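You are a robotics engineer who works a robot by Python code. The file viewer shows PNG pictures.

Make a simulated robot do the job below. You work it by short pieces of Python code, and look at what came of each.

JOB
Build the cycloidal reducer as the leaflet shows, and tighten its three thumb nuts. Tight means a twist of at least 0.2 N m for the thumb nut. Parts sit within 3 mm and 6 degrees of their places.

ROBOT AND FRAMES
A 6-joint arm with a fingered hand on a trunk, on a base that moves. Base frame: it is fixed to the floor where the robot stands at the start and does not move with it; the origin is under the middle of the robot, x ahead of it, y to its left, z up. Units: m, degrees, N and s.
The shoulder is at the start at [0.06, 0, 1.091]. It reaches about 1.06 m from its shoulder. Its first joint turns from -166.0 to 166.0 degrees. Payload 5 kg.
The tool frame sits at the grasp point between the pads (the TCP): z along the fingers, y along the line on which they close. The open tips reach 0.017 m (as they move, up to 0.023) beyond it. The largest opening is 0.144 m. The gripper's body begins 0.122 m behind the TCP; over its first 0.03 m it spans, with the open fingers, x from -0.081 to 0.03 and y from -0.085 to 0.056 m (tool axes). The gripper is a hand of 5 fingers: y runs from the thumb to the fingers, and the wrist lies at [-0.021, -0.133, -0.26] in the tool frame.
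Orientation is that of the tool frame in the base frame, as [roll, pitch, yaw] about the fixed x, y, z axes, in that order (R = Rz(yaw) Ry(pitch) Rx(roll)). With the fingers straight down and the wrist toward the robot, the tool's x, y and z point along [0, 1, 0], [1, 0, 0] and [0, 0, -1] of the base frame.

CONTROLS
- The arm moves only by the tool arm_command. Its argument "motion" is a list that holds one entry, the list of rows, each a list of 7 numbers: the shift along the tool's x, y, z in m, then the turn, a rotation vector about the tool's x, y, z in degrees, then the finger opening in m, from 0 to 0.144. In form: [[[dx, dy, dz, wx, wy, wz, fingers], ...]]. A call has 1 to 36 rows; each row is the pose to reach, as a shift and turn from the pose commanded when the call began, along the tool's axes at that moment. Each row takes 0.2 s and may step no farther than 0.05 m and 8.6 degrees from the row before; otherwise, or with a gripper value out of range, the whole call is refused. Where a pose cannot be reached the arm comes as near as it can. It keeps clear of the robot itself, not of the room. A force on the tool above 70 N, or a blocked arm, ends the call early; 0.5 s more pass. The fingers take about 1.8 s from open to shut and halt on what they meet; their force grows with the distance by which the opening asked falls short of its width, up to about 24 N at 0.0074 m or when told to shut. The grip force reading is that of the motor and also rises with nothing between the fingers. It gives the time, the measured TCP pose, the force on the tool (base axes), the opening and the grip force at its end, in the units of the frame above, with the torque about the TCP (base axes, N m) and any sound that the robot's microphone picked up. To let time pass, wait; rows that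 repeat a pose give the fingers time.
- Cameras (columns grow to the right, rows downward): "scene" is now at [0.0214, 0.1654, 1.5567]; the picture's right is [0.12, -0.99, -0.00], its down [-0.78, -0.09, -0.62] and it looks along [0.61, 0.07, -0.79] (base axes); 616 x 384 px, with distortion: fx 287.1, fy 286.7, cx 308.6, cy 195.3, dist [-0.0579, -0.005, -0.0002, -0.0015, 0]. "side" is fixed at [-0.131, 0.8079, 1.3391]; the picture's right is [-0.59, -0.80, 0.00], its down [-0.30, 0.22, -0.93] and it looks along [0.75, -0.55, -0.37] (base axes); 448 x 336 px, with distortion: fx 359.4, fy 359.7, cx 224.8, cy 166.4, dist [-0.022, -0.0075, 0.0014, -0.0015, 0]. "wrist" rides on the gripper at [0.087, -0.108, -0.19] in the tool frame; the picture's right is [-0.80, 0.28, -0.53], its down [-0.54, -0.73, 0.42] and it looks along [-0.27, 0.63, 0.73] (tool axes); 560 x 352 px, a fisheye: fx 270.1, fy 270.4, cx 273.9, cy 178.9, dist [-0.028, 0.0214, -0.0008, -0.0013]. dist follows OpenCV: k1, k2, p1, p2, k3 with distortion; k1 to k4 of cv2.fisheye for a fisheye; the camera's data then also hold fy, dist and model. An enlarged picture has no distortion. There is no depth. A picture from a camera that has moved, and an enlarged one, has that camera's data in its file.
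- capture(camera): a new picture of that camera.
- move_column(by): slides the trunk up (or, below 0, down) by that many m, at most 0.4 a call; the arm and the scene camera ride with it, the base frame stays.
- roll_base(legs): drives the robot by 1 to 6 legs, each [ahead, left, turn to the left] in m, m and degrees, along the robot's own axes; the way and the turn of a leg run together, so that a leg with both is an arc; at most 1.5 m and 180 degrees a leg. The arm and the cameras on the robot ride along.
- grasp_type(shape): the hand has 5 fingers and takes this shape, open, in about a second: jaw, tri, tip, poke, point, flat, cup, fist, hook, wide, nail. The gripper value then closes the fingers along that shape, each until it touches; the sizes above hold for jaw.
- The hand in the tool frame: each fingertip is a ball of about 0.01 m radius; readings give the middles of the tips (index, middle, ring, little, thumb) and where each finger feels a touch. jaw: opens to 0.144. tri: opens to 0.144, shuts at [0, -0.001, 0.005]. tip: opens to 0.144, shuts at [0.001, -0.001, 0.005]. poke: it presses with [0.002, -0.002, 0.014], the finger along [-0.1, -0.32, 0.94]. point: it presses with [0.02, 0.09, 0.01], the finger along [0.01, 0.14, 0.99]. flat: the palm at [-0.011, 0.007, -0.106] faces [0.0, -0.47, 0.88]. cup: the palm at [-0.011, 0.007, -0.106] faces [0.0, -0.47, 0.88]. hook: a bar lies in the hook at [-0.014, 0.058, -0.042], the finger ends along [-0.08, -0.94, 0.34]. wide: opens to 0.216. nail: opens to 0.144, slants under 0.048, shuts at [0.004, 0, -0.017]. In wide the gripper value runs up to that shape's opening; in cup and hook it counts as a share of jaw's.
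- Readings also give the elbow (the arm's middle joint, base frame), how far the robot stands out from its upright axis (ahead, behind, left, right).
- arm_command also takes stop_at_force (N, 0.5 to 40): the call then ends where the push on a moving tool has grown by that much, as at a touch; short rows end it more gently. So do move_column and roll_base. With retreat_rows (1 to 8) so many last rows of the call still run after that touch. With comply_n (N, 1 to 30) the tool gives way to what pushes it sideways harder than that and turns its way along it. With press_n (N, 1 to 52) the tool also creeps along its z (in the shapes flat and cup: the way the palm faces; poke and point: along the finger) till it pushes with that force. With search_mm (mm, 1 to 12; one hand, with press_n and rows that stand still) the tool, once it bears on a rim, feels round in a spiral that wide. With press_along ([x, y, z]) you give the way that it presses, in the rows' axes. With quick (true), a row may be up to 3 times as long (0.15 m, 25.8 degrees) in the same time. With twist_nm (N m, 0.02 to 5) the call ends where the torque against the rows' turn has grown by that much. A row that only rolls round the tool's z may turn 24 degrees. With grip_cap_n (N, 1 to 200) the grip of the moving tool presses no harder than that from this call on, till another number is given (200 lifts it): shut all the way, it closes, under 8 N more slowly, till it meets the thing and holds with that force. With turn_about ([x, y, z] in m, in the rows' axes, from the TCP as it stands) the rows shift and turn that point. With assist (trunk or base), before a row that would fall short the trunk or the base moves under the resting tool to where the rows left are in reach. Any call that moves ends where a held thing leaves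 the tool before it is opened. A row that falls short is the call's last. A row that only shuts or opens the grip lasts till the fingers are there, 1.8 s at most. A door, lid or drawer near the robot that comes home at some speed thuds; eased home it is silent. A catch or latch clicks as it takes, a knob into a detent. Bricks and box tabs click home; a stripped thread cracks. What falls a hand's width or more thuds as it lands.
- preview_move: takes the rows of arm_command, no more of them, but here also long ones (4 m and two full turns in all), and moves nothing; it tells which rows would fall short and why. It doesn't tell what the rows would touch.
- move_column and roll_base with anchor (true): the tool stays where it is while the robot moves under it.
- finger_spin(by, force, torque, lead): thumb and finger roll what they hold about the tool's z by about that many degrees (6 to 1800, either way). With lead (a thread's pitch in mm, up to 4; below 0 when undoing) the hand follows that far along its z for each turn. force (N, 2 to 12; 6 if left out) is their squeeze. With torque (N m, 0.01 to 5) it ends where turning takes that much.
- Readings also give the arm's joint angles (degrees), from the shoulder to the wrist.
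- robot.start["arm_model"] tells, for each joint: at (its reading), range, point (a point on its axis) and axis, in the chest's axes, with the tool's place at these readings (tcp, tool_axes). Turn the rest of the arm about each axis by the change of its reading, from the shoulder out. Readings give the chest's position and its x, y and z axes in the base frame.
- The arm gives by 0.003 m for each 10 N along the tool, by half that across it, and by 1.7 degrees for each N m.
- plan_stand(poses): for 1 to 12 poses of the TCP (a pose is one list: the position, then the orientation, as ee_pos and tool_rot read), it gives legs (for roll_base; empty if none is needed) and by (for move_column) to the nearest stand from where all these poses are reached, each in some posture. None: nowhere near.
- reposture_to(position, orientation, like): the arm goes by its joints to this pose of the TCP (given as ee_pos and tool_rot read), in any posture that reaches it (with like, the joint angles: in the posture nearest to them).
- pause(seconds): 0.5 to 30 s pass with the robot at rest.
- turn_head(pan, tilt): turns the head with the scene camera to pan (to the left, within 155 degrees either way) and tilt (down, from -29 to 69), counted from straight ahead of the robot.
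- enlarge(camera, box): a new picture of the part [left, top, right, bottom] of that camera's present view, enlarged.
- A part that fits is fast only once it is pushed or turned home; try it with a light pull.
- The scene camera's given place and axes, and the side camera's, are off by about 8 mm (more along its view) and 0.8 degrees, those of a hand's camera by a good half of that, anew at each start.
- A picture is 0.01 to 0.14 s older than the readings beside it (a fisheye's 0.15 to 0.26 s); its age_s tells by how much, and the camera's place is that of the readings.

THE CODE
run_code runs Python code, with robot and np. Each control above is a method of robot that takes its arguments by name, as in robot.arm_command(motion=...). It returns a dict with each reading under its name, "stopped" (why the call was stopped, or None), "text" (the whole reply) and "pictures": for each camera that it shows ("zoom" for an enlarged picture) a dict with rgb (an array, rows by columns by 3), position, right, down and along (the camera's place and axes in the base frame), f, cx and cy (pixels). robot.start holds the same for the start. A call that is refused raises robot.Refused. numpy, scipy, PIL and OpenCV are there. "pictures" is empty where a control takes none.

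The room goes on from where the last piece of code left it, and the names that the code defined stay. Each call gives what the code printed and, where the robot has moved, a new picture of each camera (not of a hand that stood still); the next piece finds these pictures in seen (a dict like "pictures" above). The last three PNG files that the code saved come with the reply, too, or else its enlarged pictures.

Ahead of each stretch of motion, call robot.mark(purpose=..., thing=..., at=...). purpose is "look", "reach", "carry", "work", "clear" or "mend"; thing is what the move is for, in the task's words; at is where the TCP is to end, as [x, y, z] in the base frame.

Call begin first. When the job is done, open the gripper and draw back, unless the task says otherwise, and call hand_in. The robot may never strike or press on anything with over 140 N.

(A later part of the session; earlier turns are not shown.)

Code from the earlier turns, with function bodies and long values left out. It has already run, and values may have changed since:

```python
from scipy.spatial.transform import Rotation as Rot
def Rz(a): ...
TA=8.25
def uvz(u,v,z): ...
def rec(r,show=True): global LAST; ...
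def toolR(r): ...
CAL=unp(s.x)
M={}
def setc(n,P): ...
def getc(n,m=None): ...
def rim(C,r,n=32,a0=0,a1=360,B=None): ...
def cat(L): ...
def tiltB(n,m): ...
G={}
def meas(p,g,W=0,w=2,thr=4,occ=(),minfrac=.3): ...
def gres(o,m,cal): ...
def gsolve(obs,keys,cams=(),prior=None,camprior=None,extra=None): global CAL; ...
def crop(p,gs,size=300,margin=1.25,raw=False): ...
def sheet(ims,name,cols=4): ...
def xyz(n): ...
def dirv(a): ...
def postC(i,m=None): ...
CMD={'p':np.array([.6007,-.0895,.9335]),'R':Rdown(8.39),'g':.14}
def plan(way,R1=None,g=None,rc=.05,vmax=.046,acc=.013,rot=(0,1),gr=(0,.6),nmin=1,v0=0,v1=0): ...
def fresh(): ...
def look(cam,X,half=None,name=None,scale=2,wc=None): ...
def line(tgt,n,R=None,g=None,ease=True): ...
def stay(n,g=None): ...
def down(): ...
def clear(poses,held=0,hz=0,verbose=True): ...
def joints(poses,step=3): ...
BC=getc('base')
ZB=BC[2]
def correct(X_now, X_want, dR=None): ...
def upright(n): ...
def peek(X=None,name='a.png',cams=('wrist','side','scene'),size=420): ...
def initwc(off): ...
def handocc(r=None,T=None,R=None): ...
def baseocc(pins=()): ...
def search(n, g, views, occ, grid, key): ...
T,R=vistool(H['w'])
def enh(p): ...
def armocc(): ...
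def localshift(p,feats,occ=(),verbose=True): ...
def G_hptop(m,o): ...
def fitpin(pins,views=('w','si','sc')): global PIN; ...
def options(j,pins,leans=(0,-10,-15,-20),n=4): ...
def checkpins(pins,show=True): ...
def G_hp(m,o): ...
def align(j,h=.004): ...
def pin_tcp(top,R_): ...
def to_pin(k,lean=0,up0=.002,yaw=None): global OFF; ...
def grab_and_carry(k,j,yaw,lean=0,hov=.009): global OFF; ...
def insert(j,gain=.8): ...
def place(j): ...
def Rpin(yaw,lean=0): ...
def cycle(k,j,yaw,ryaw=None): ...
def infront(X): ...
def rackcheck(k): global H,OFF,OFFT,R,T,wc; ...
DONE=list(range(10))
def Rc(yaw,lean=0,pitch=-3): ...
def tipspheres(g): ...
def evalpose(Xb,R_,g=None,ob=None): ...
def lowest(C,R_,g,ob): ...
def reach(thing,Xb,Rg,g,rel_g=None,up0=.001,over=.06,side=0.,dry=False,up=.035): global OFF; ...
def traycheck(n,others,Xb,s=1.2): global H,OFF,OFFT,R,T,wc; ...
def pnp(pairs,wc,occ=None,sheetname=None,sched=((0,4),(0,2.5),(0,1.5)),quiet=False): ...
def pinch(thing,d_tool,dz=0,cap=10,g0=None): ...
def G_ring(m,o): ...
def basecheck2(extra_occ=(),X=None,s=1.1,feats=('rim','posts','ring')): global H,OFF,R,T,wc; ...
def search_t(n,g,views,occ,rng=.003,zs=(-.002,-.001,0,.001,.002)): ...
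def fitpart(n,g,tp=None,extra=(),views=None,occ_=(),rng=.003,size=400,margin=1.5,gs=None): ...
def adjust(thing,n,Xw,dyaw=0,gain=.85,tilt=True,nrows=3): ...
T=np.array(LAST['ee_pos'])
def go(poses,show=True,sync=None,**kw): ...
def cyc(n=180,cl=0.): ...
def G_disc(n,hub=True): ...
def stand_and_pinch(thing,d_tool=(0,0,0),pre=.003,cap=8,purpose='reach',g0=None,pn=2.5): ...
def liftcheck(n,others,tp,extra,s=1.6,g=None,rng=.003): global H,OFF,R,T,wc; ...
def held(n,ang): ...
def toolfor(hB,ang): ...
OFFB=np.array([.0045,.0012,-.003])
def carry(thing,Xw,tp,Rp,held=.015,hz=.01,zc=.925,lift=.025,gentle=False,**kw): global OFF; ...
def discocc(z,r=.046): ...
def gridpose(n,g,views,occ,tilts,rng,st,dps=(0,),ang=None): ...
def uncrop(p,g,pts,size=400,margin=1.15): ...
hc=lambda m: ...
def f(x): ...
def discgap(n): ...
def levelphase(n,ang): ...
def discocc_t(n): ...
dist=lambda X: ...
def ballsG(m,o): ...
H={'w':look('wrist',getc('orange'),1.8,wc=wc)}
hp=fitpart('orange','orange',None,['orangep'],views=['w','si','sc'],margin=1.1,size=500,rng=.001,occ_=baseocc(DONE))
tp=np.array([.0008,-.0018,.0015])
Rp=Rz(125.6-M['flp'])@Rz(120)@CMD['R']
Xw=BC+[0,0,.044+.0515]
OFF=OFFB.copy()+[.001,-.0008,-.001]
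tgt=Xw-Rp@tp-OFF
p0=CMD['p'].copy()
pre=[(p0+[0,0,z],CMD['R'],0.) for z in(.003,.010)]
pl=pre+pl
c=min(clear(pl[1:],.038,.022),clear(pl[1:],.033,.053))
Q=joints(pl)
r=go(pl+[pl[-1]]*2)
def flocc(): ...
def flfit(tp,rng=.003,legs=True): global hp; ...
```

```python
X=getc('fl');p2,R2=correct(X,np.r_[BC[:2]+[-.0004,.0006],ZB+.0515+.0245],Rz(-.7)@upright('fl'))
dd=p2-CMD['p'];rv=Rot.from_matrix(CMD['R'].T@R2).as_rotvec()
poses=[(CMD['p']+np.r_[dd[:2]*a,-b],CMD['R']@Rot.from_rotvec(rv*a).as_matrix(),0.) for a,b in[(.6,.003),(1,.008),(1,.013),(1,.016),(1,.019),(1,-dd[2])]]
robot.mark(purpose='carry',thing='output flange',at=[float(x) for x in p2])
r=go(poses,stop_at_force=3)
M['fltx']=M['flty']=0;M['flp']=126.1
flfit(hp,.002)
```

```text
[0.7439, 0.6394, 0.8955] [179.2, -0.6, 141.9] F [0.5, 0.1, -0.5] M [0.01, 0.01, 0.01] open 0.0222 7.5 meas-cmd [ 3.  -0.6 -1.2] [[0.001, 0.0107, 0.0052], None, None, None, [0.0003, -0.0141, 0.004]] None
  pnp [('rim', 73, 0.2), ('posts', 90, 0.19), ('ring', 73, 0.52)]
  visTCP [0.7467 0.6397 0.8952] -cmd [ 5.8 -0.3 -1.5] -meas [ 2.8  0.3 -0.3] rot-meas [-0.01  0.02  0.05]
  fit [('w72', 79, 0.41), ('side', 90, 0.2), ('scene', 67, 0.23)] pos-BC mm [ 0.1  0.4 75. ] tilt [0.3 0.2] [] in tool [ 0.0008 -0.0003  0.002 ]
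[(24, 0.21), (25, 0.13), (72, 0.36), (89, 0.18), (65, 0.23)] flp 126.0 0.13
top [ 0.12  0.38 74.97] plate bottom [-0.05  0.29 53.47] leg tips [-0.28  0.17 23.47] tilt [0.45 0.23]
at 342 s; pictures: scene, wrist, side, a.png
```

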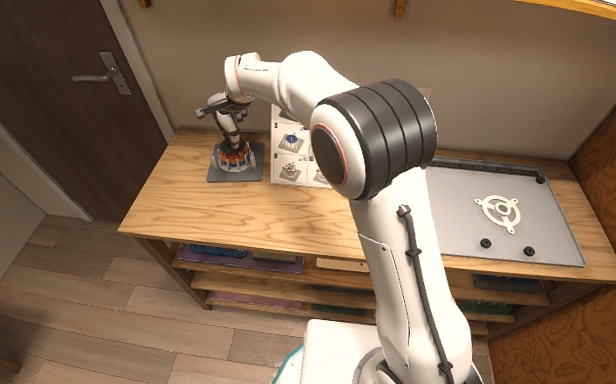

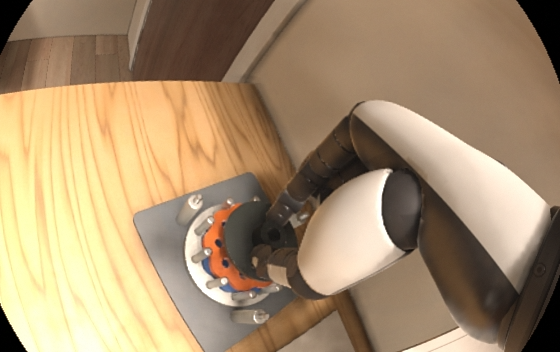

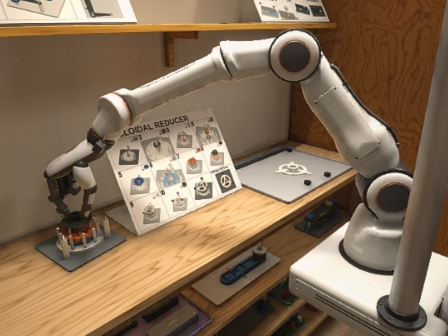

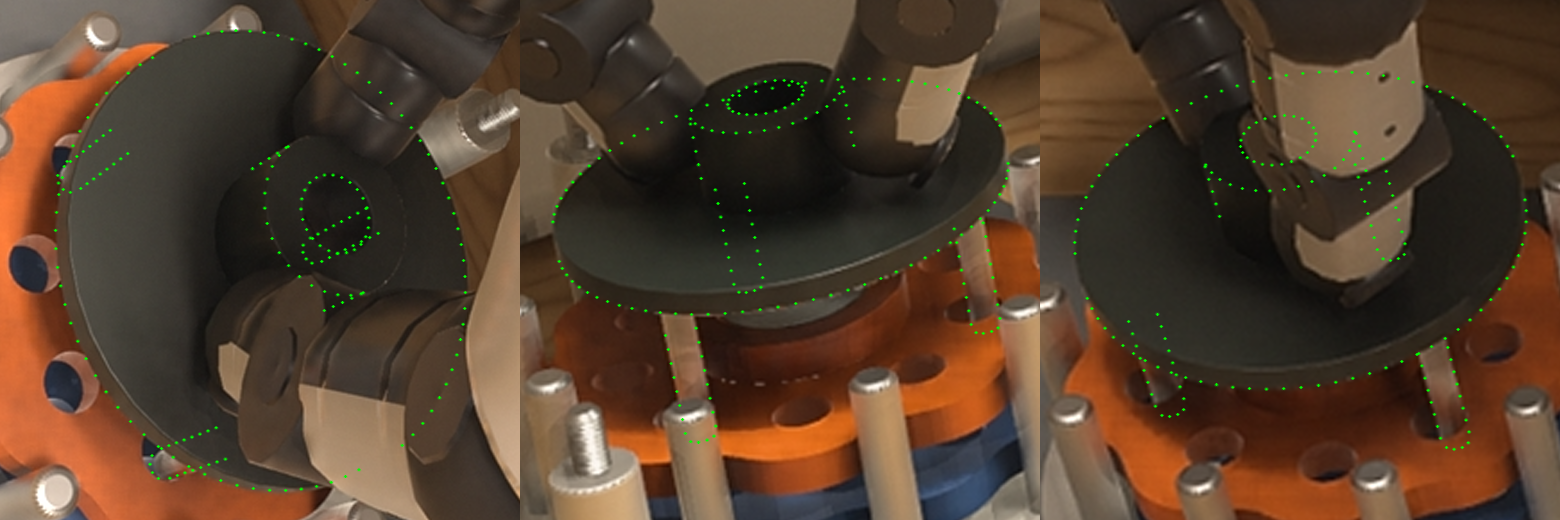

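```python
X=getc('fl');poses=[]
for dz,a in[(2,0),(4,0),(6,.3),(8,1.4),(9.5,2.2),(11.5,2.2),(14,2.),(16.5,1.6)]:
    p2,R2=correct(X,X+[0,-.0003,-dz*1e-3],Rz(a));poses.append((p2,R2,0.))
robot.mark(purpose='carry',thing='output flange',at=[float(x) for x in p2])
r=go(poses,stop_at_force=4)
M['flp']=127.5
flfit(hp,.002,legs=False)
```

```text
[0.7423, 0.64, 0.8774] [179.0, -0.5, 143.9] F [-0.1, -0.3, 2.3] M [-0.01, 0.02, 0.01] open 0.0221 8.3 meas-cmd [ 1.4  0.3 -2.8] [[0.0013, 0.0119, 0.0057], None, None, None, [0.0008, -0.0157, 0.007]] None
  pnp [('rim', 70, 0.18), ('posts', 86, 0.21), ('ring', 77, 0.65)]
  visTCP [0.7462 0.6395 0.8784] -cmd [ 5.3 -0.2 -1.8] -meas [ 3.9 -0.5  1. ] rot-meas [ 0.    0.01 -0.18]
  fit [('w73', 71, 0.3), ('side', 90, 0.3), ('scene', 65, 0.25)] pos-BC mm [-0.2  0.  58.1] tilt [-0.6  0.3] [] in tool [ 0.0004 -0.0003  0.0022]
top [-0.15  0.01 58.07] plate bottom [ 0.09 -0.11 36.57] leg tips [ 0.43 -0.27  6.57] tilt [-0.65  0.31]
at 344 s; pictures: scene, wrist, side, a.png
```

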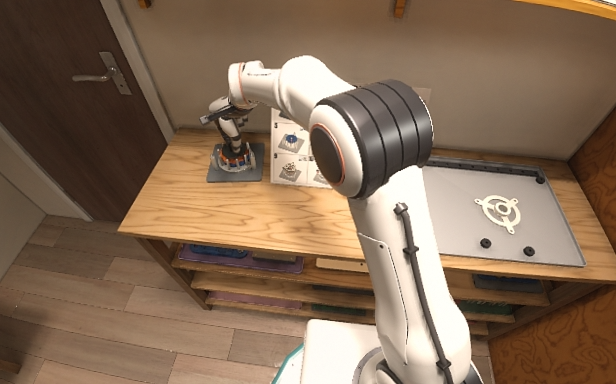

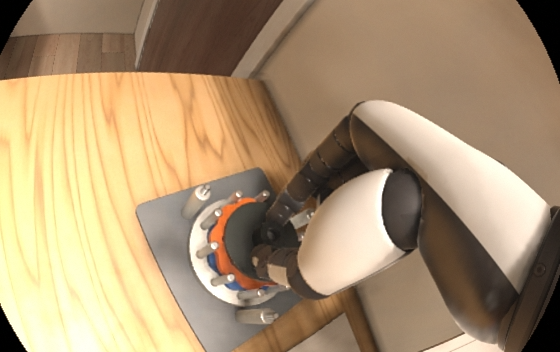

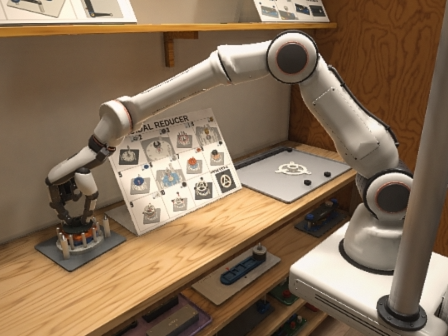

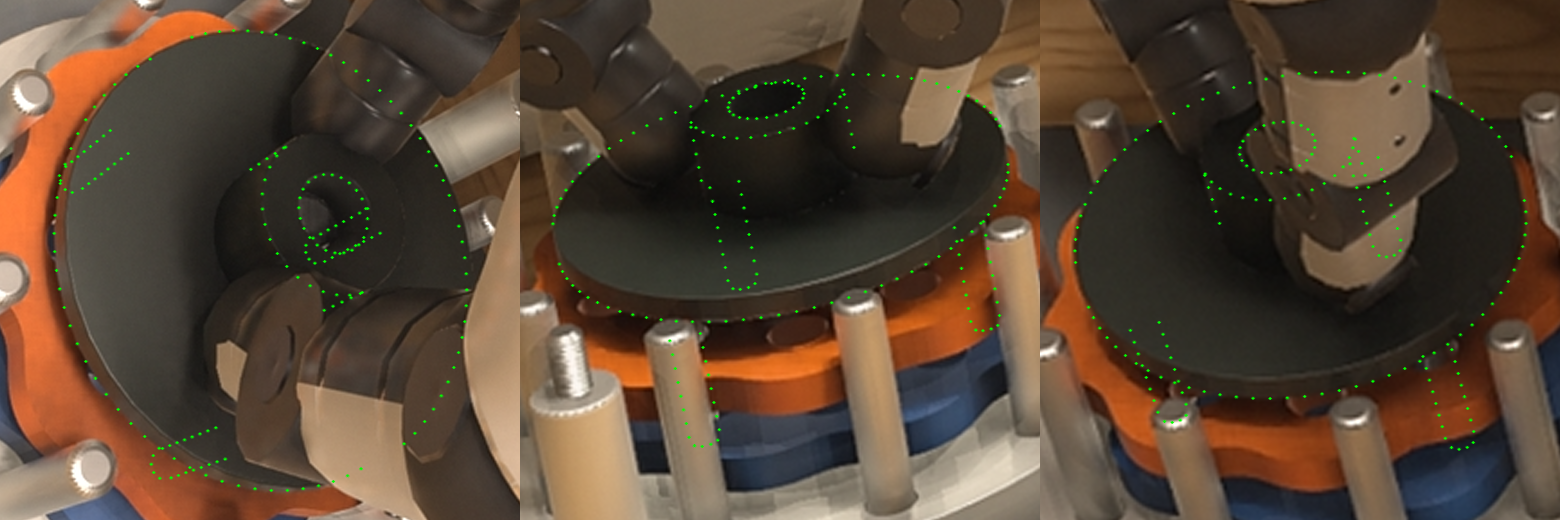

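```python
print({k:round(v,4) for k,v in M.items() if k.startswith('c')})
AIM=np.array([.0025,0,-.0063])
yw=M['cvp']-120+15-TA;Rg=Rc(yw,0,-2.8);Xb=getc('cover')+[0,0,.004]
print(yw,evalpose(getc('cover')-[0,0,.02],Rg),'|',evalpose(BC+[0,0,.036],Rz(61)@Rg))
sv=dict(CMD);CMD['p']=CMD['p']+[0,0,.04];CMD['g']=.144
pl=reach('cover',Xb,Rg,.045,dry=True,up=.01,over=.05);print(len(pl))
CMD.update(sv)
z=look('scene',getc('cover'),1.3);sheet([crop(z,'cover',800,1.15)],'a.png')
```

```text
{'coverx': 0.7618, 'covery': -0.1768, 'coverz': 0.8173, 'cvri': 0.0135, 'cvro': 0.022, 'cvR': 0.0692, 'cvp': 75.667, 'cvh': 0.0101, 'cvr': 0.0034, 'cmr': 0.0129, 'cmh': 0.0158, 'cbr': 0.0063, 'cfl': 0.0042}
-37.58303234072183 leaf 170 wall 202 right 221 J4 122 J5 -6 J6 3 J7 5 e 0 | leaf 46 wall 78 right 973 J4 86 J5 -34 J6 29 J7 31 e 0
clear leaflet 0.064 (row 0, sphere 21) wall 0.107 right 0.219
J6 min 5, J4 79..139, max step [ 6.  7.  9. 10.  4. 11.] err 0.0 end [ 38.  14. 122.  -3.   5.   0.]
25
at 344 s; pictures: a.png
```

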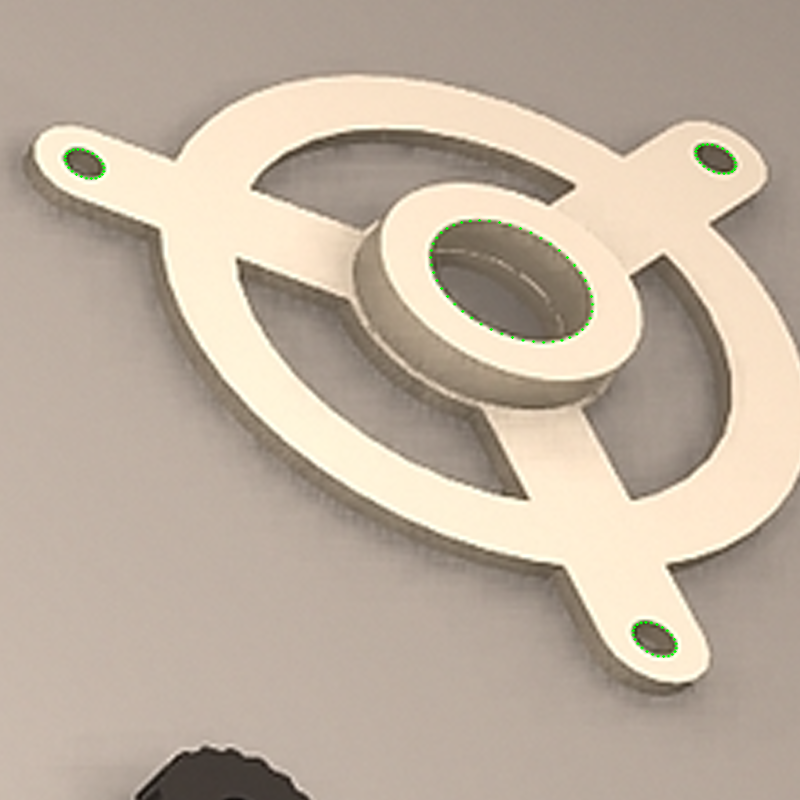

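```python
yw=-7-TA;Rg=Rc(yw,0,0);Xb=getc('cover')+[0,0,.004]
print(yw,evalpose(getc('cover')-[0,0,.02],Rg),'|',evalpose(BC+[0,0,.036],Rz(61)@Rg))
sv=dict(CMD);CMD['p']=CMD['p']+[0,0,.04];CMD['g']=.144
pl=reach('cover',Xb,Rg,.045,dry=True,up=.01,over=.05);Q=joints(pl)
CMD.update(sv)
assert Q[:,4].min()>12
tgt=CMD['p']+[0,0,.04]
robot.mark(purpose='clear',thing='output flange',at=[float(x) for x in tgt])
r=go([(CMD['p']+[0,0,.001],CMD['R'],.033)]+[(CMD['p']+[0,0,z],CMD['R'],.033) for z in(.002,.012,.029,.04)])
robot.mark(purpose='reach',thing='cover',at=[float(x) for x in Xb])
r=rec(robot.grasp_type(shape='nail'),False);print(r['opening'],r['contact_force'],r['ee_pos']);CMD['g']=.144
reach('cover',Xb,Rg,.045,up=.01,over=.05)
e=traycheck('cover',['nut1','nut2','nut3'],Xb,s=2.4)
for v,c in(('si','side'),('sc','scene')): H[v]=look(c,getc('cover'),1.2)
sheet([crop(H[v],'cover',500,1.1) for v in('w','si','sc')],'a.png',3)
```

```text
-15.25 leaf 220 wall 195 right 220 J4 115 J5 49 J6 23 J7 -82 e 0 | leaf 38 wall 61 right 940 J4 81 J5 5 J6 32 J7 -28 e 0
clear leaflet 0.064 (row 0, sphere 21) wall 0.107 right 0.218
J6 min 25, J4 79..137, max step [7. 7. 9. 6. 3. 6.] err 0.0 end [ 43.  17. 115.  45.  25. -79.]
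J6 min 25, J4 79..137, max step [7. 7. 9. 6. 3. 6.] err 0.0 end [ 43.  17. 115.  45.  25. -79.]
 [0.7425, 0.6391, 0.9187] [179.0, -0.4, 143.9] F [0.6, -0.5, -0.2] M [-0.03, 0.02, 0.0] open 0.0317 0.0 meas-cmd [ 1.6 -0.6 -1.5] None None
0.1366 [-0.2, -0.2, 0.7] [0.7424, 0.639, 0.9185]
clear leaflet 0.064 (row 0, sphere 21) wall 0.107 right 0.218
J6 min 25, J4 79..137, max step [7. 7. 9. 6. 3. 6.] err 0.0 end [ 43.  17. 115.  45.  25. -79.]
None [0.1, -0.3, 0.5] None None [0.0019, 0.032, -0.0161] [0.002, -0.0338, -0.0181]
  pnp [('cover', 53, 0.15), ('nut3', 16, 0.41)]
  visTCP [ 0.7626 -0.1798  0.8155] -cmd [ 5.1 -2.5 -1.4] -meas [ 2.2 -3.9 -0.6] rot-meas [ 0.05 -0.01 -0.07]
  to go (tool, mm) [ 0.3 -1.1  0.6]
at 352 s; pictures: scene, wrist, side, a.png
```

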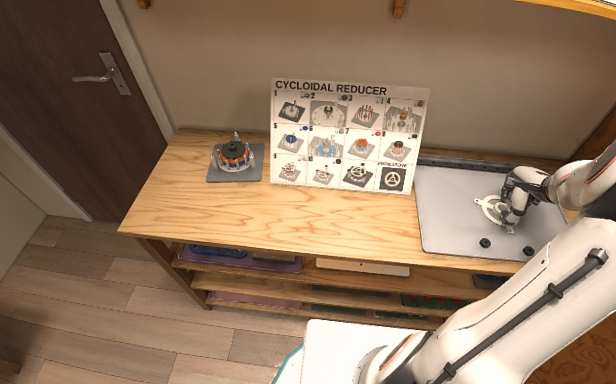

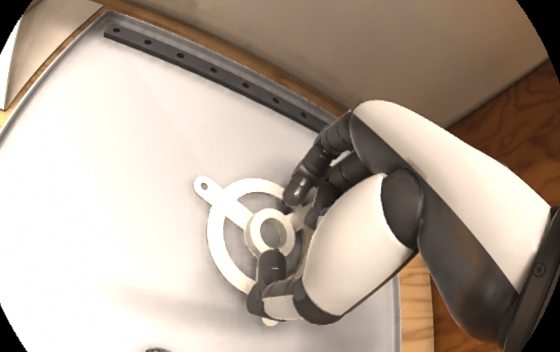

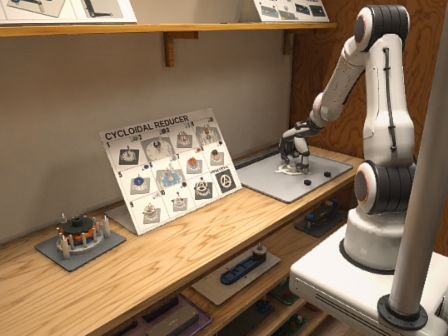

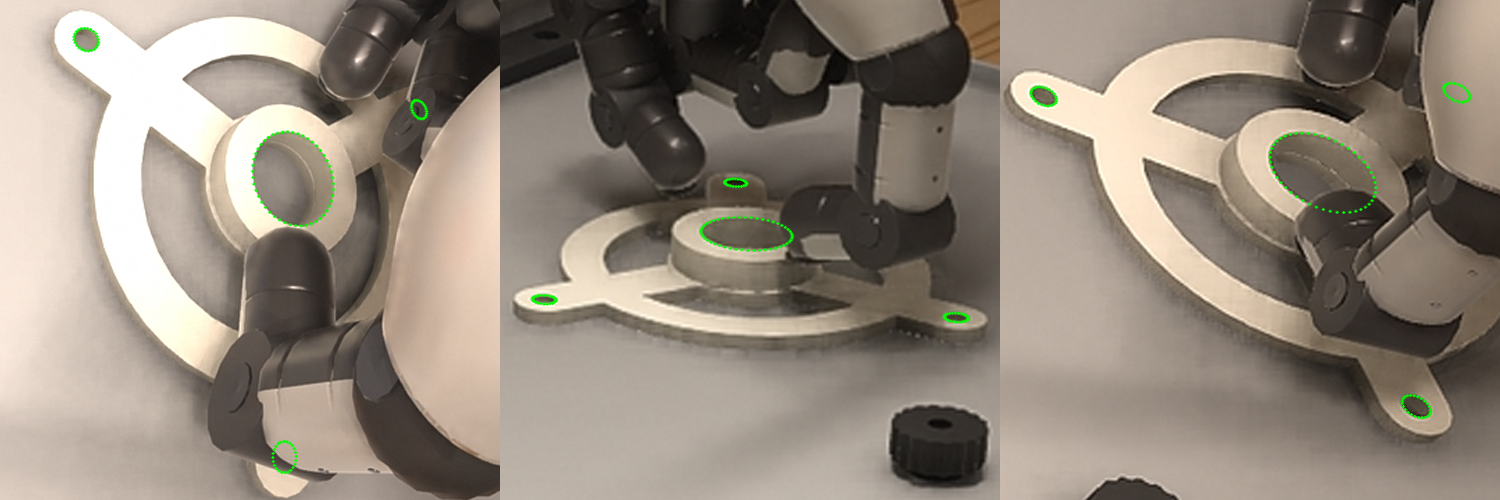

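```python
d=CMD['R']@np.array([.0003,-.0012,0])
poses=[(CMD['p']+[d[0],d[1],-z],CMD['R'],.045) for z in(.003,.008,.013)]
robot.mark(purpose='reach',thing='cover',at=[float(x) for x in poses[-1][0]-[0,0,.002]])
r=go(poses,stop_at_force=4)
r=go(stay(3),press_n=3,press_along=down())
Xg=getc('cover')-[0,0,.010];e=traycheck('cover',['nut1','nut2','nut3'],Xg,s=2.4)
for v,c in(('si','side'),('sc','scene')): H[v]=look(c,getc('cover'),1.2)
sheet([crop(H[v],'cover',500,.7,raw=True) for v in('w','si','sc')],'a.png',3);print(r['fingertips'])
```

```text
[0.7576, -0.1783, 0.8031] [179.9, 0.1, 83.0] F [1.0, -0.3, 0.0] M [-0.02, 0.04, -0.01] open 0.0433 0.1 meas-cmd [ 1.2 -1.4 -0.9] None None
 [0.757, -0.178, 0.8019] [179.9, 0.1, 83.0] F [-0.9, -0.3, 3.2] M [0.0, 0.09, -0.01] open 0.0439 0.1 meas-cmd [ 0.6 -1.1  0. ] [None, None, None, None, [-0.0031, -0.0266, -0.0073]] None
  pnp [('cover', 56, 0.08), ('nut3', 15, 0.59)]
  visTCP [ 0.7602 -0.1794  0.8007] -cmd [ 3.9 -2.5 -1.2] -meas [ 3.2 -1.4 -1.2] rot-meas [ 0.05  0.03 -0.08]
  to go (tool, mm) [ 0.2  1.3 -0.3]
[[0.0019, 0.032, -0.0161], [-0.0115, -0.0052, -0.0673], [-0.0353, -0.0101, -0.0795], [-0.0522, -0.0116, -0.0879], [0.002, -0.0338, -0.0181]]
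at 354 s; pictures: scene, wrist, side, a.png
```

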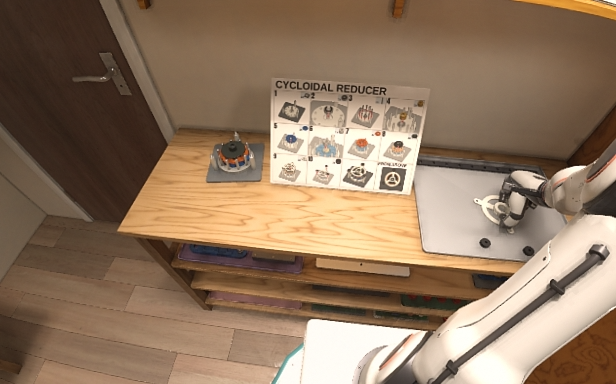

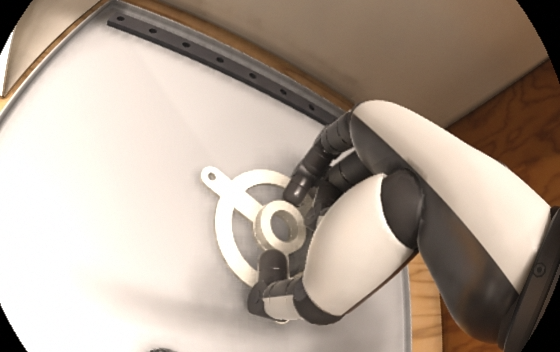

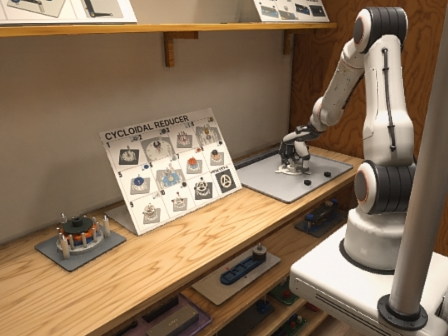

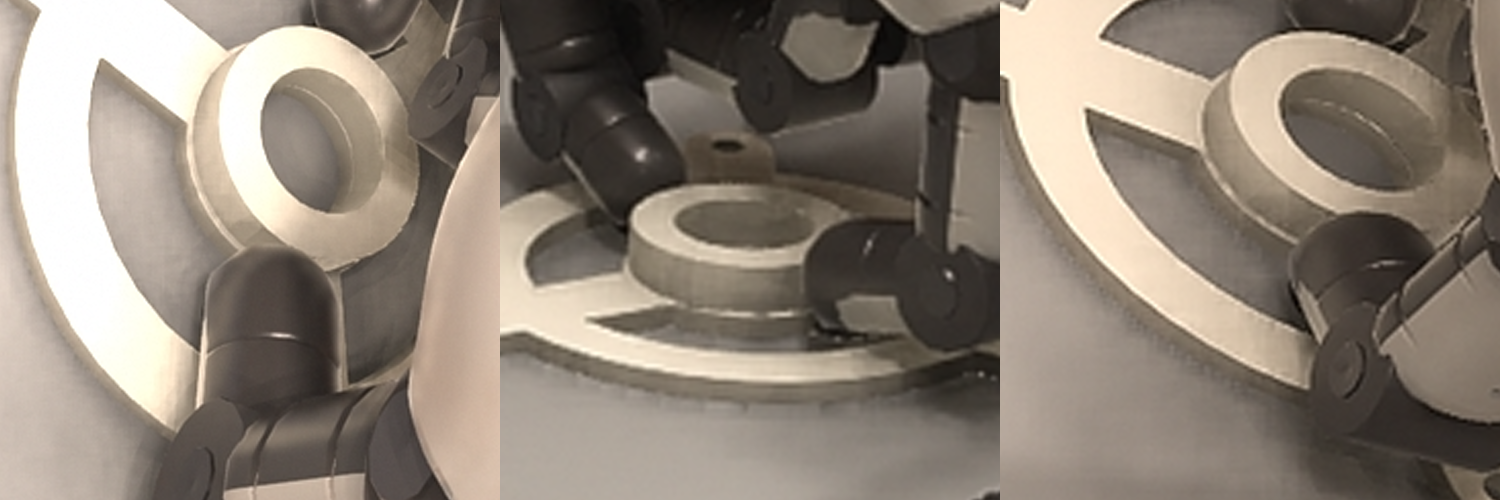

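```python
tgt=CMD['p']+CMD['R']@np.array([0,.001,0]);tgt[2]=CMD['p'][2]
robot.mark(purpose='reach',thing='cover',at=[float(x) for x in tgt])
r=go([(tgt,CMD['R'],0.)]*2,press_n=2,press_along=down(),grip_cap_n=6);print(r['fingertips'])
fresh();wc=initwc(getc('off'))
H={'w':look('wrist',getc('cover'),2.4,wc=wc)}
for v,c in(('si','side'),('sc','scene')): H[v]=look(c,getc('cover'),1.2)
sheet([crop(H[v],'cover',500,1.1) for v in('w','si','sc')],'a.png',3)
```

```text
[0.7575, -0.1782, 0.8009] [179.9, 0.1, 83.0] F [0.0, -0.1, 2.0] M [-0.02, 0.04, 0.01] open 0.04 5.7 meas-cmd [ 0.1 -1.2  0. ] [[0.0021, 0.0216, -0.0159], None, None, None, [0.0015, -0.0207, -0.0152]] None
[[0.0028, 0.0305, -0.0176], [-0.0117, -0.0059, -0.071], [-0.0353, -0.0103, -0.0835], [-0.0507, -0.0123, -0.0909], [0.0018, -0.0312, -0.019]]
at 355 s; pictures: scene, wrist, side, a.png
```

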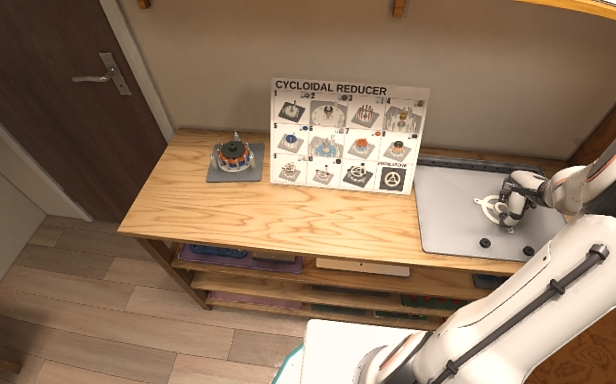

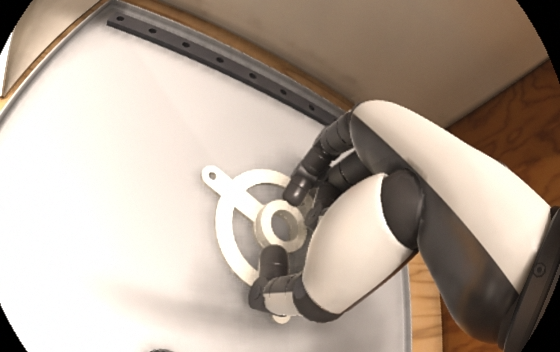

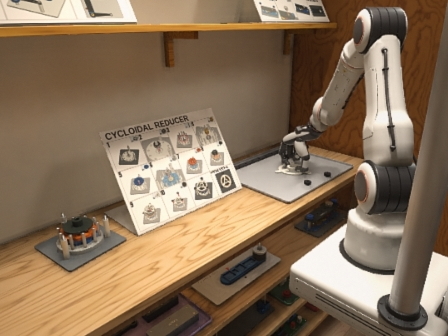

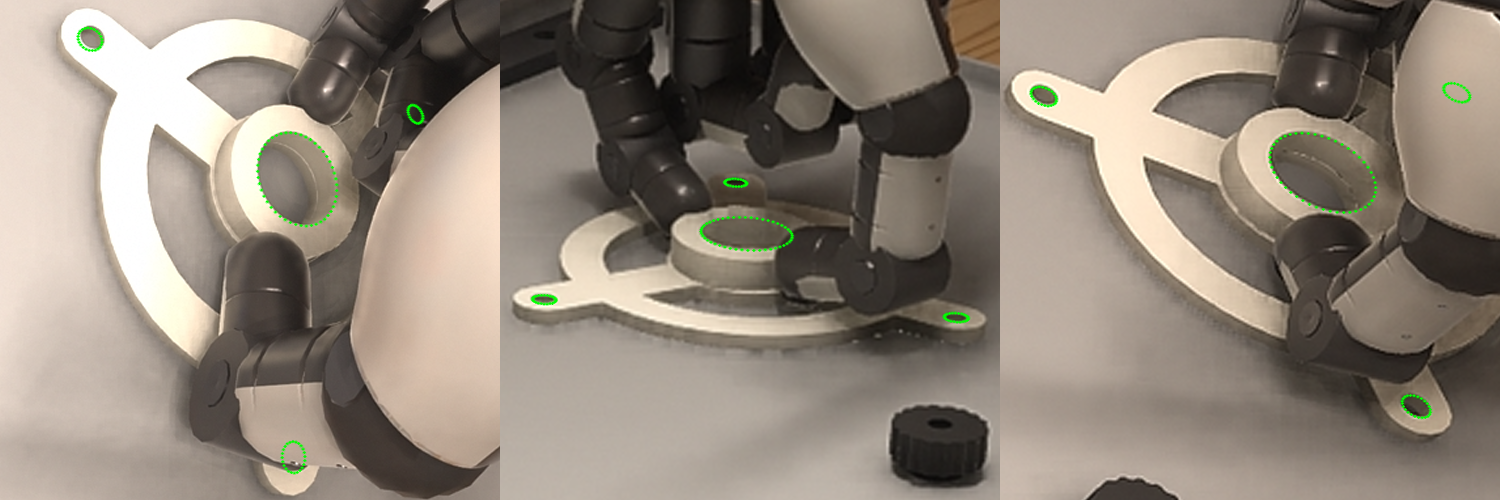

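```python
tp=np.array([.0025,.0004,-.0172])
Rp=Rz(136.65-M['cvp'])@CMD['R'];Xw=BC+[0,0,.068+.015]
OFF=OFFB.copy()+[.0013,-.001,0];tgt=Xw-Rp@tp-OFF
p0=CMD['p'].copy();pre=[(p0+[0,0,z],CMD['R'],0.) for z in(.003,.009)]
CMD['p']=pre[-1][0]
pl=plan([p0+[0,0,.055],uvz(.685,-.03,.905),uvz(.68,.45,.925),np.r_[tgt[:2],.925],tgt],Rp,rc=[.03,.14,.15,.025],rot=(.12,.85),acc=.009,v0=.005)
CMD['p']=p0;pl=pre+pl
c=clear(pl[1:],.078,-.003);Q=joints(pl);print(len(pl))
assert c>.012 and Q[:,4].min()>12 and Q[:,6].max()<1 and len(pl)<=34
robot.mark(purpose='carry',thing='cover',at=[float(x) for x in tgt])
r=go(pl+[pl[-1]]*2);print(r['fingertips'])
setc('off',[.003,.0007,-.001])
peek(Xw-[0,0,.015])
```

```text
clear leaflet 0.025 (row 48, sphere 43) wall 0.061 right 0.221
J6 min 23, J4 80..138, max step [6. 7. 9. 5. 3. 6.] err 0.0 end [-36.  33.  81.   3.  35. -27.]
28
 [0.7456, 0.6358, 0.8867] [180.0, 0.4, 143.9] F [0.5, 0.3, -0.2] M [0.0, -0.01, -0.02] open 0.0379 6.1 meas-cmd [ 3.8 -1.8 -0.3] [[0.0013, 0.022, -0.0145], None, None, None, [0.0031, -0.0212, -0.0174]] None
[[0.0028, 0.0282, -0.0154], [-0.012, -0.0034, -0.0838], [-0.0363, -0.0063, -0.0933], [-0.0516, -0.0076, -0.1001], [0.0019, -0.0308, -0.0182]]
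at 362 s; pictures: scene, wrist, side, a.png
```

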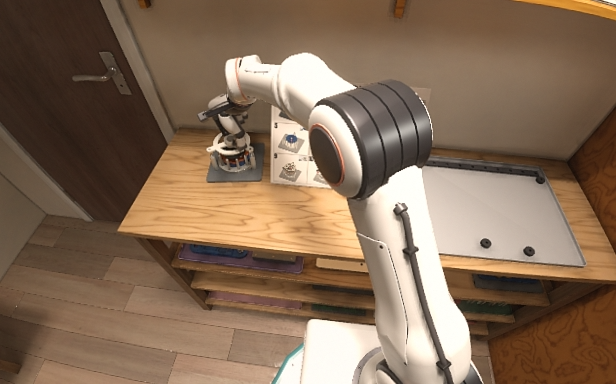

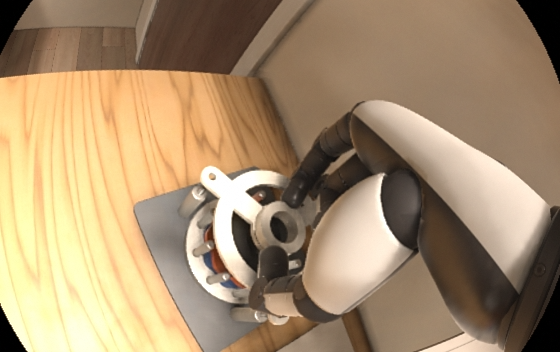

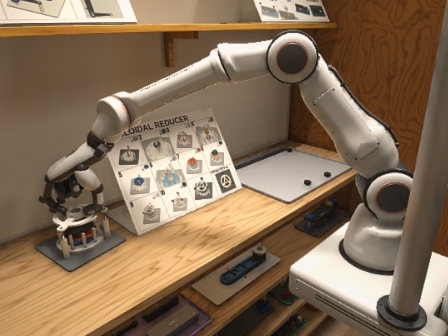

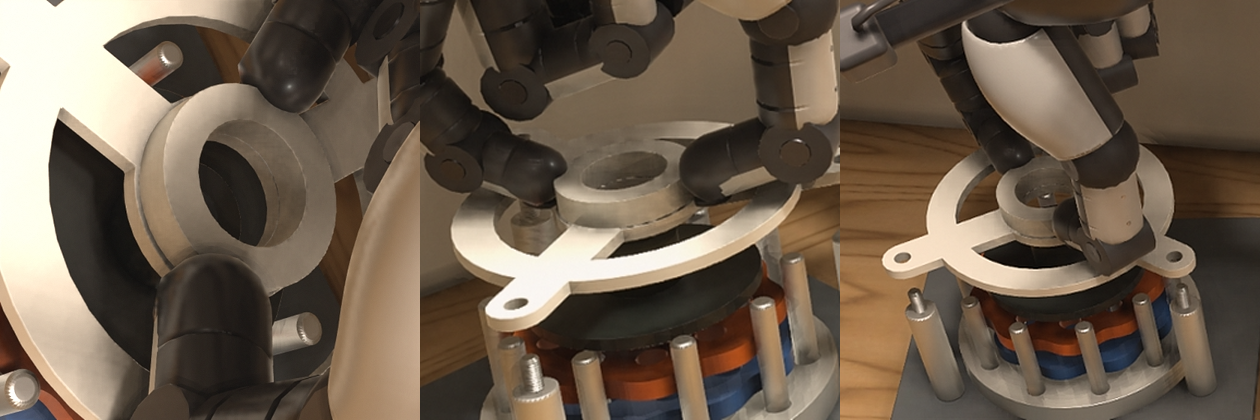

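```python
M.update(covertx=0.,coverty=0.,cvp=136.65,cvRi=.041,cvRo=.053,cvw=.008)
def G_cov(m,o):
    C=getc('cover',m);B=tiltB('cover',m);z=B[:,2];C1=C-z*m['cvh'];L=[rim(C,m['cvri'],32,B=B),rim(C,m['cvro'],40,B=B)]
    for i in range(3):
        a0=m['cvp']+120*i;L.append(rim(C1+B@dirv(a0)*m['cvR'],m['cvr'],20,B=B))
        for key,a1 in(('cvRi',16),('cvRo',13)):
            an=a0+np.linspace(a1,120-a1,14);D=np.array([B@dirv(a) for a in an]);Tn=np.array([B@dirv(a+90) for a in an]);X=C1+D*m[key];L.append((X,X+Tn*1e-4))
    return cat(L)
G['cov']=G_cov
def covocc():
    C=getc('cover')-[0,0,.012]
    return [(C+dirv(a)*.047,C+dirv(a+20)*.047,.008) for a in range(0,360,20)]+[(C+dirv(M['cvp']+120*i)*.02,C+dirv(M['cvp']+120*i)*.07,.0095) for i in range(3)]+[(C+dirv(a)*.017,C+dirv(a+60)*.017,.008) for a in range(0,360,60)]
def covfit(tp,rng=.003,free=()):
    global hp,H
    Tn=np.array(LAST['ee_pos'])+getc('off')
    if tp is not None: setc('cover',Tn+toolR(LAST)@np.array(tp))
    sv=M['flz']
    basecheck2(covocc()+flocc()+discocc(.028)+discocc(.012),X=getc('cover')-[0,0,.01],s=2.6,feats=('rim','posts','ring'))
    o=handocc(T=T,R=R)+covocc()+flocc()+discocc(.028)+discocc(.012)
    for v,c in(('si','side'),('sc','scene')):
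        H[v]=look(c,BC+[0,0,.045],1.35);H[v]['occ']=armocc();localshift(H[v],['rim','posts'],o+baseocc(DONE)[7:])
    hp=fitpart('cover','cov',tp,['cvp']+list(free),views=['w','si','sc'],margin=1.1,size=560,rng=rng)
    B=tiltB('cover',M);C=getc('cover');Cb=C-B[:,2]*.015
    print('top',np.round((C-BC)*1e3,2),'bottom',np.round((Cb-BC)*1e3,2),'holes-studs',[np.round((Cb+B@dirv(M['cvp']+120*((i-1)%3))*.069-postC(i))*1e3,1).tolist() for i in range(3)])
setc('fl',BC+[0,0,.058]);M['fltx']=M['flty']=0
covfit(tp,free=('cvRi','cvRo','cvro'))
```

```text
pnp [('rim', 52, 0.11), ('posts', 49, 0.15), ('ring', 46, 0.44)]
  visTCP [0.7476 0.6383 0.8839] -cmd [ 5.8  0.7 -3.1] -meas [ 2.   2.5 -2.8] rot-meas [-0.05 -0.02 -0.12]
  fit [('w77', 91, 0.54), ('side', 158, 0.18), ('scene', 122, 0.71)] pos-BC mm [-0.6 -0.3 83.5] tilt [ 0.1 -0.2] [('cvp', 135.8074, 0.0607), ('cvRi', 0.0421, 0.0001), ('cvRo', 0.055, 0.0001), ('cvro', 0.0219, 0.0001)] in tool [ 0.0023 -0.0006 -0.0178]
top [-0.56 -0.26 83.54] bottom [-0.6  -0.22 68.54] holes-studs [[-0.4, -1.2, 26.5], [0.2, 0.4, 26.8], [-1.5, 0.2, 26.4]]
at 362 s; pictures: a.png
```

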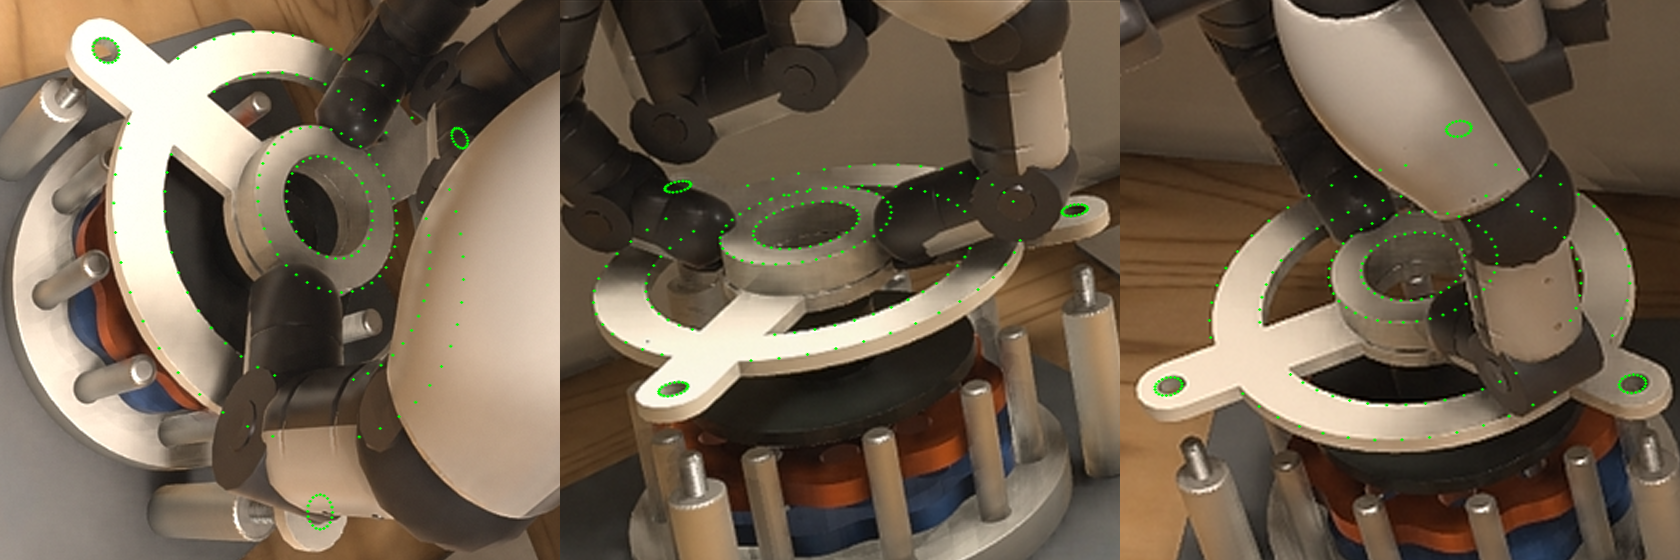

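```python
X=getc('cover');p2,R2=correct(X,np.r_[BC[:2]+[-.0001,0],ZB+.015+.0558],Rz(.85))
dd=p2-CMD['p'];rv=Rot.from_matrix(CMD['R'].T@R2).as_rotvec()
poses=[(CMD['p']+np.r_[dd[:2]*a,-b],CMD['R']@Rot.from_rotvec(rv*a).as_matrix(),0.) for a,b in[(.7,.003),(1,.007),(1,.010),(1,-dd[2]),(1,-dd[2])]]
robot.mark(purpose='carry',thing='cover',at=[float(x) for x in p2])
r=go(poses,stop_at_force=3)
M['cvp']=136.65
covfit(hp,.002)
```

```text
stopped in row 5: the force on the tool changed by as much as was aske [0.7465, 0.6368, 0.8765] [-179.9, 0.4, 144.4] F [0.1, 0.3, 1.4] M [-0.04, 0.03, 0.01] open 0.0383 5.9 meas-cmd [ 4.2 -1.1  2.3] [[0.0007, 0.0222, -0.0152], None, None, None, [0.0023, -0.0222, -0.0159]] None
  pnp [('rim', 49, 0.16), ('posts', 44, 0.17), ('ring', 38, 0.48)]
  visTCP [0.7492 0.6381 0.874 ] -cmd [ 6.8  0.2 -0.2] -meas [ 2.7  1.3 -2.5] rot-meas [-0.06 -0.02 -0.11]
  fit [('w78', 104, 0.36), ('side', 157, 0.27), ('scene', 125, 0.19)] pos-BC mm [ 1.2  0.4 73.4] tilt [0.4 0.3] [('cvp', 136.2433, 0.0694)] in tool [ 0.0026  0.0003 -0.0176]
top [ 1.24  0.37 73.44] bottom [ 1.13  0.29 58.44] holes-studs [[1.1, -0.2, 15.8], [1.6, 0.5, 16.6], [0.7, 0.5, 16.9]]
at 364 s; pictures: scene, wrist, side, a.png
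```

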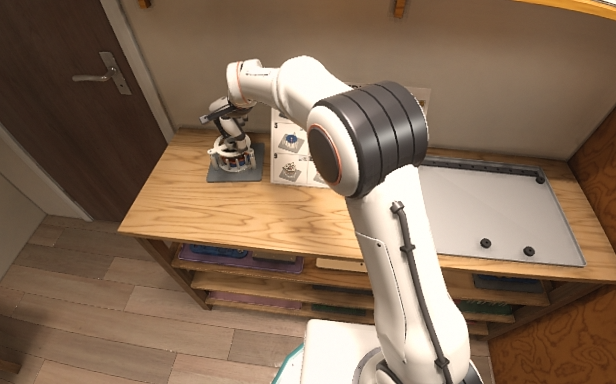

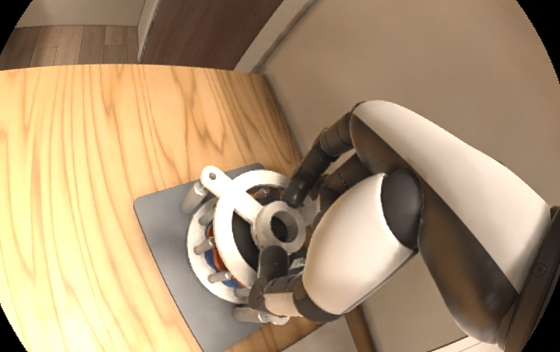

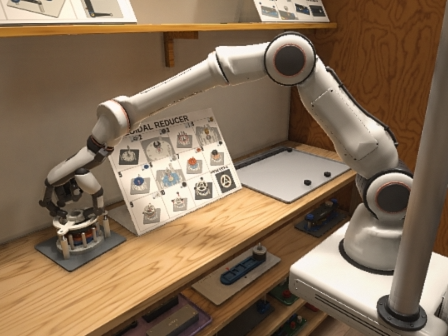

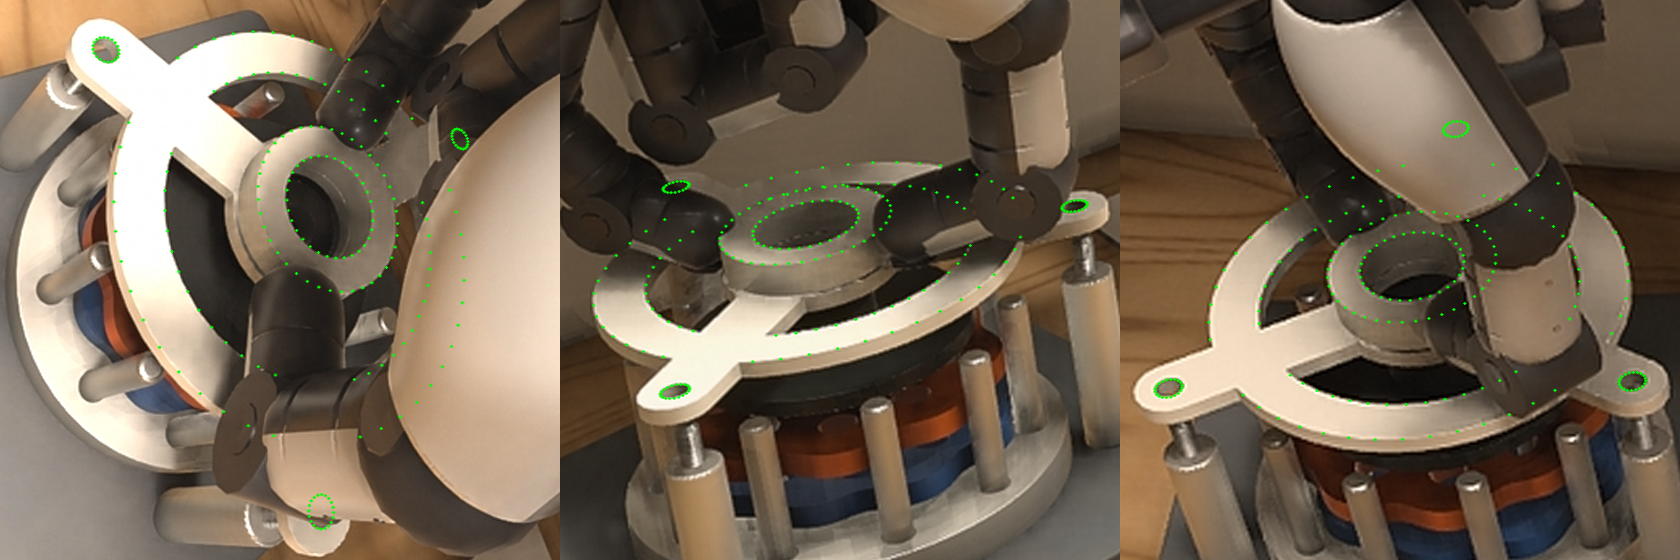

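```python
X=getc('cover');p2,R2=correct(X,X+[-.0012,-.0003,0],Rz(.4))
robot.mark(purpose='carry',thing='cover',at=[float(x) for x in p2])
r=go(line(p2,2,R2)+[(p2,R2,0.)])
M['cvp']=136.65
covfit(hp,.002)
```

```text
[0.7444, 0.6371, 0.8745] [-179.7, 0.3, 144.8] F [0.4, -0.2, -0.5] M [-0.02, -0.05, 0.01] open 0.0369 6.3 meas-cmd [ 3.3 -0.5  0.3] [[-0.0014, 0.0214, -0.0101], None, None, None, [0.001, -0.0207, -0.0118]] None
  pnp [('rim', 46, 0.15), ('posts', 39, 0.18), ('ring', 34, 0.41)]
  visTCP [0.7481 0.6374 0.8732] -cmd [ 7.  -0.2 -1. ] -meas [ 3.7  0.3 -1.3] rot-meas [-0.08 -0.05 -0.06]
  fit [('w79', 106, 0.58), ('side', 147, 0.26), ('scene', 125, 0.2)] pos-BC mm [ 0.1 -0.4 71.6] tilt [1.3 2.2] [('cvp', 135.9176, 0.0775)] in tool [ 0.0027  0.0002 -0.0166]
top [ 0.14 -0.36 71.61] bottom [-0.21 -0.94 56.62] holes-studs [[-0.1, -1.9, 12.4], [0.5, -0.4, 14.0], [-1.0, -0.5, 17.6]]
at 365 s; pictures: scene, wrist, side, a.png
```

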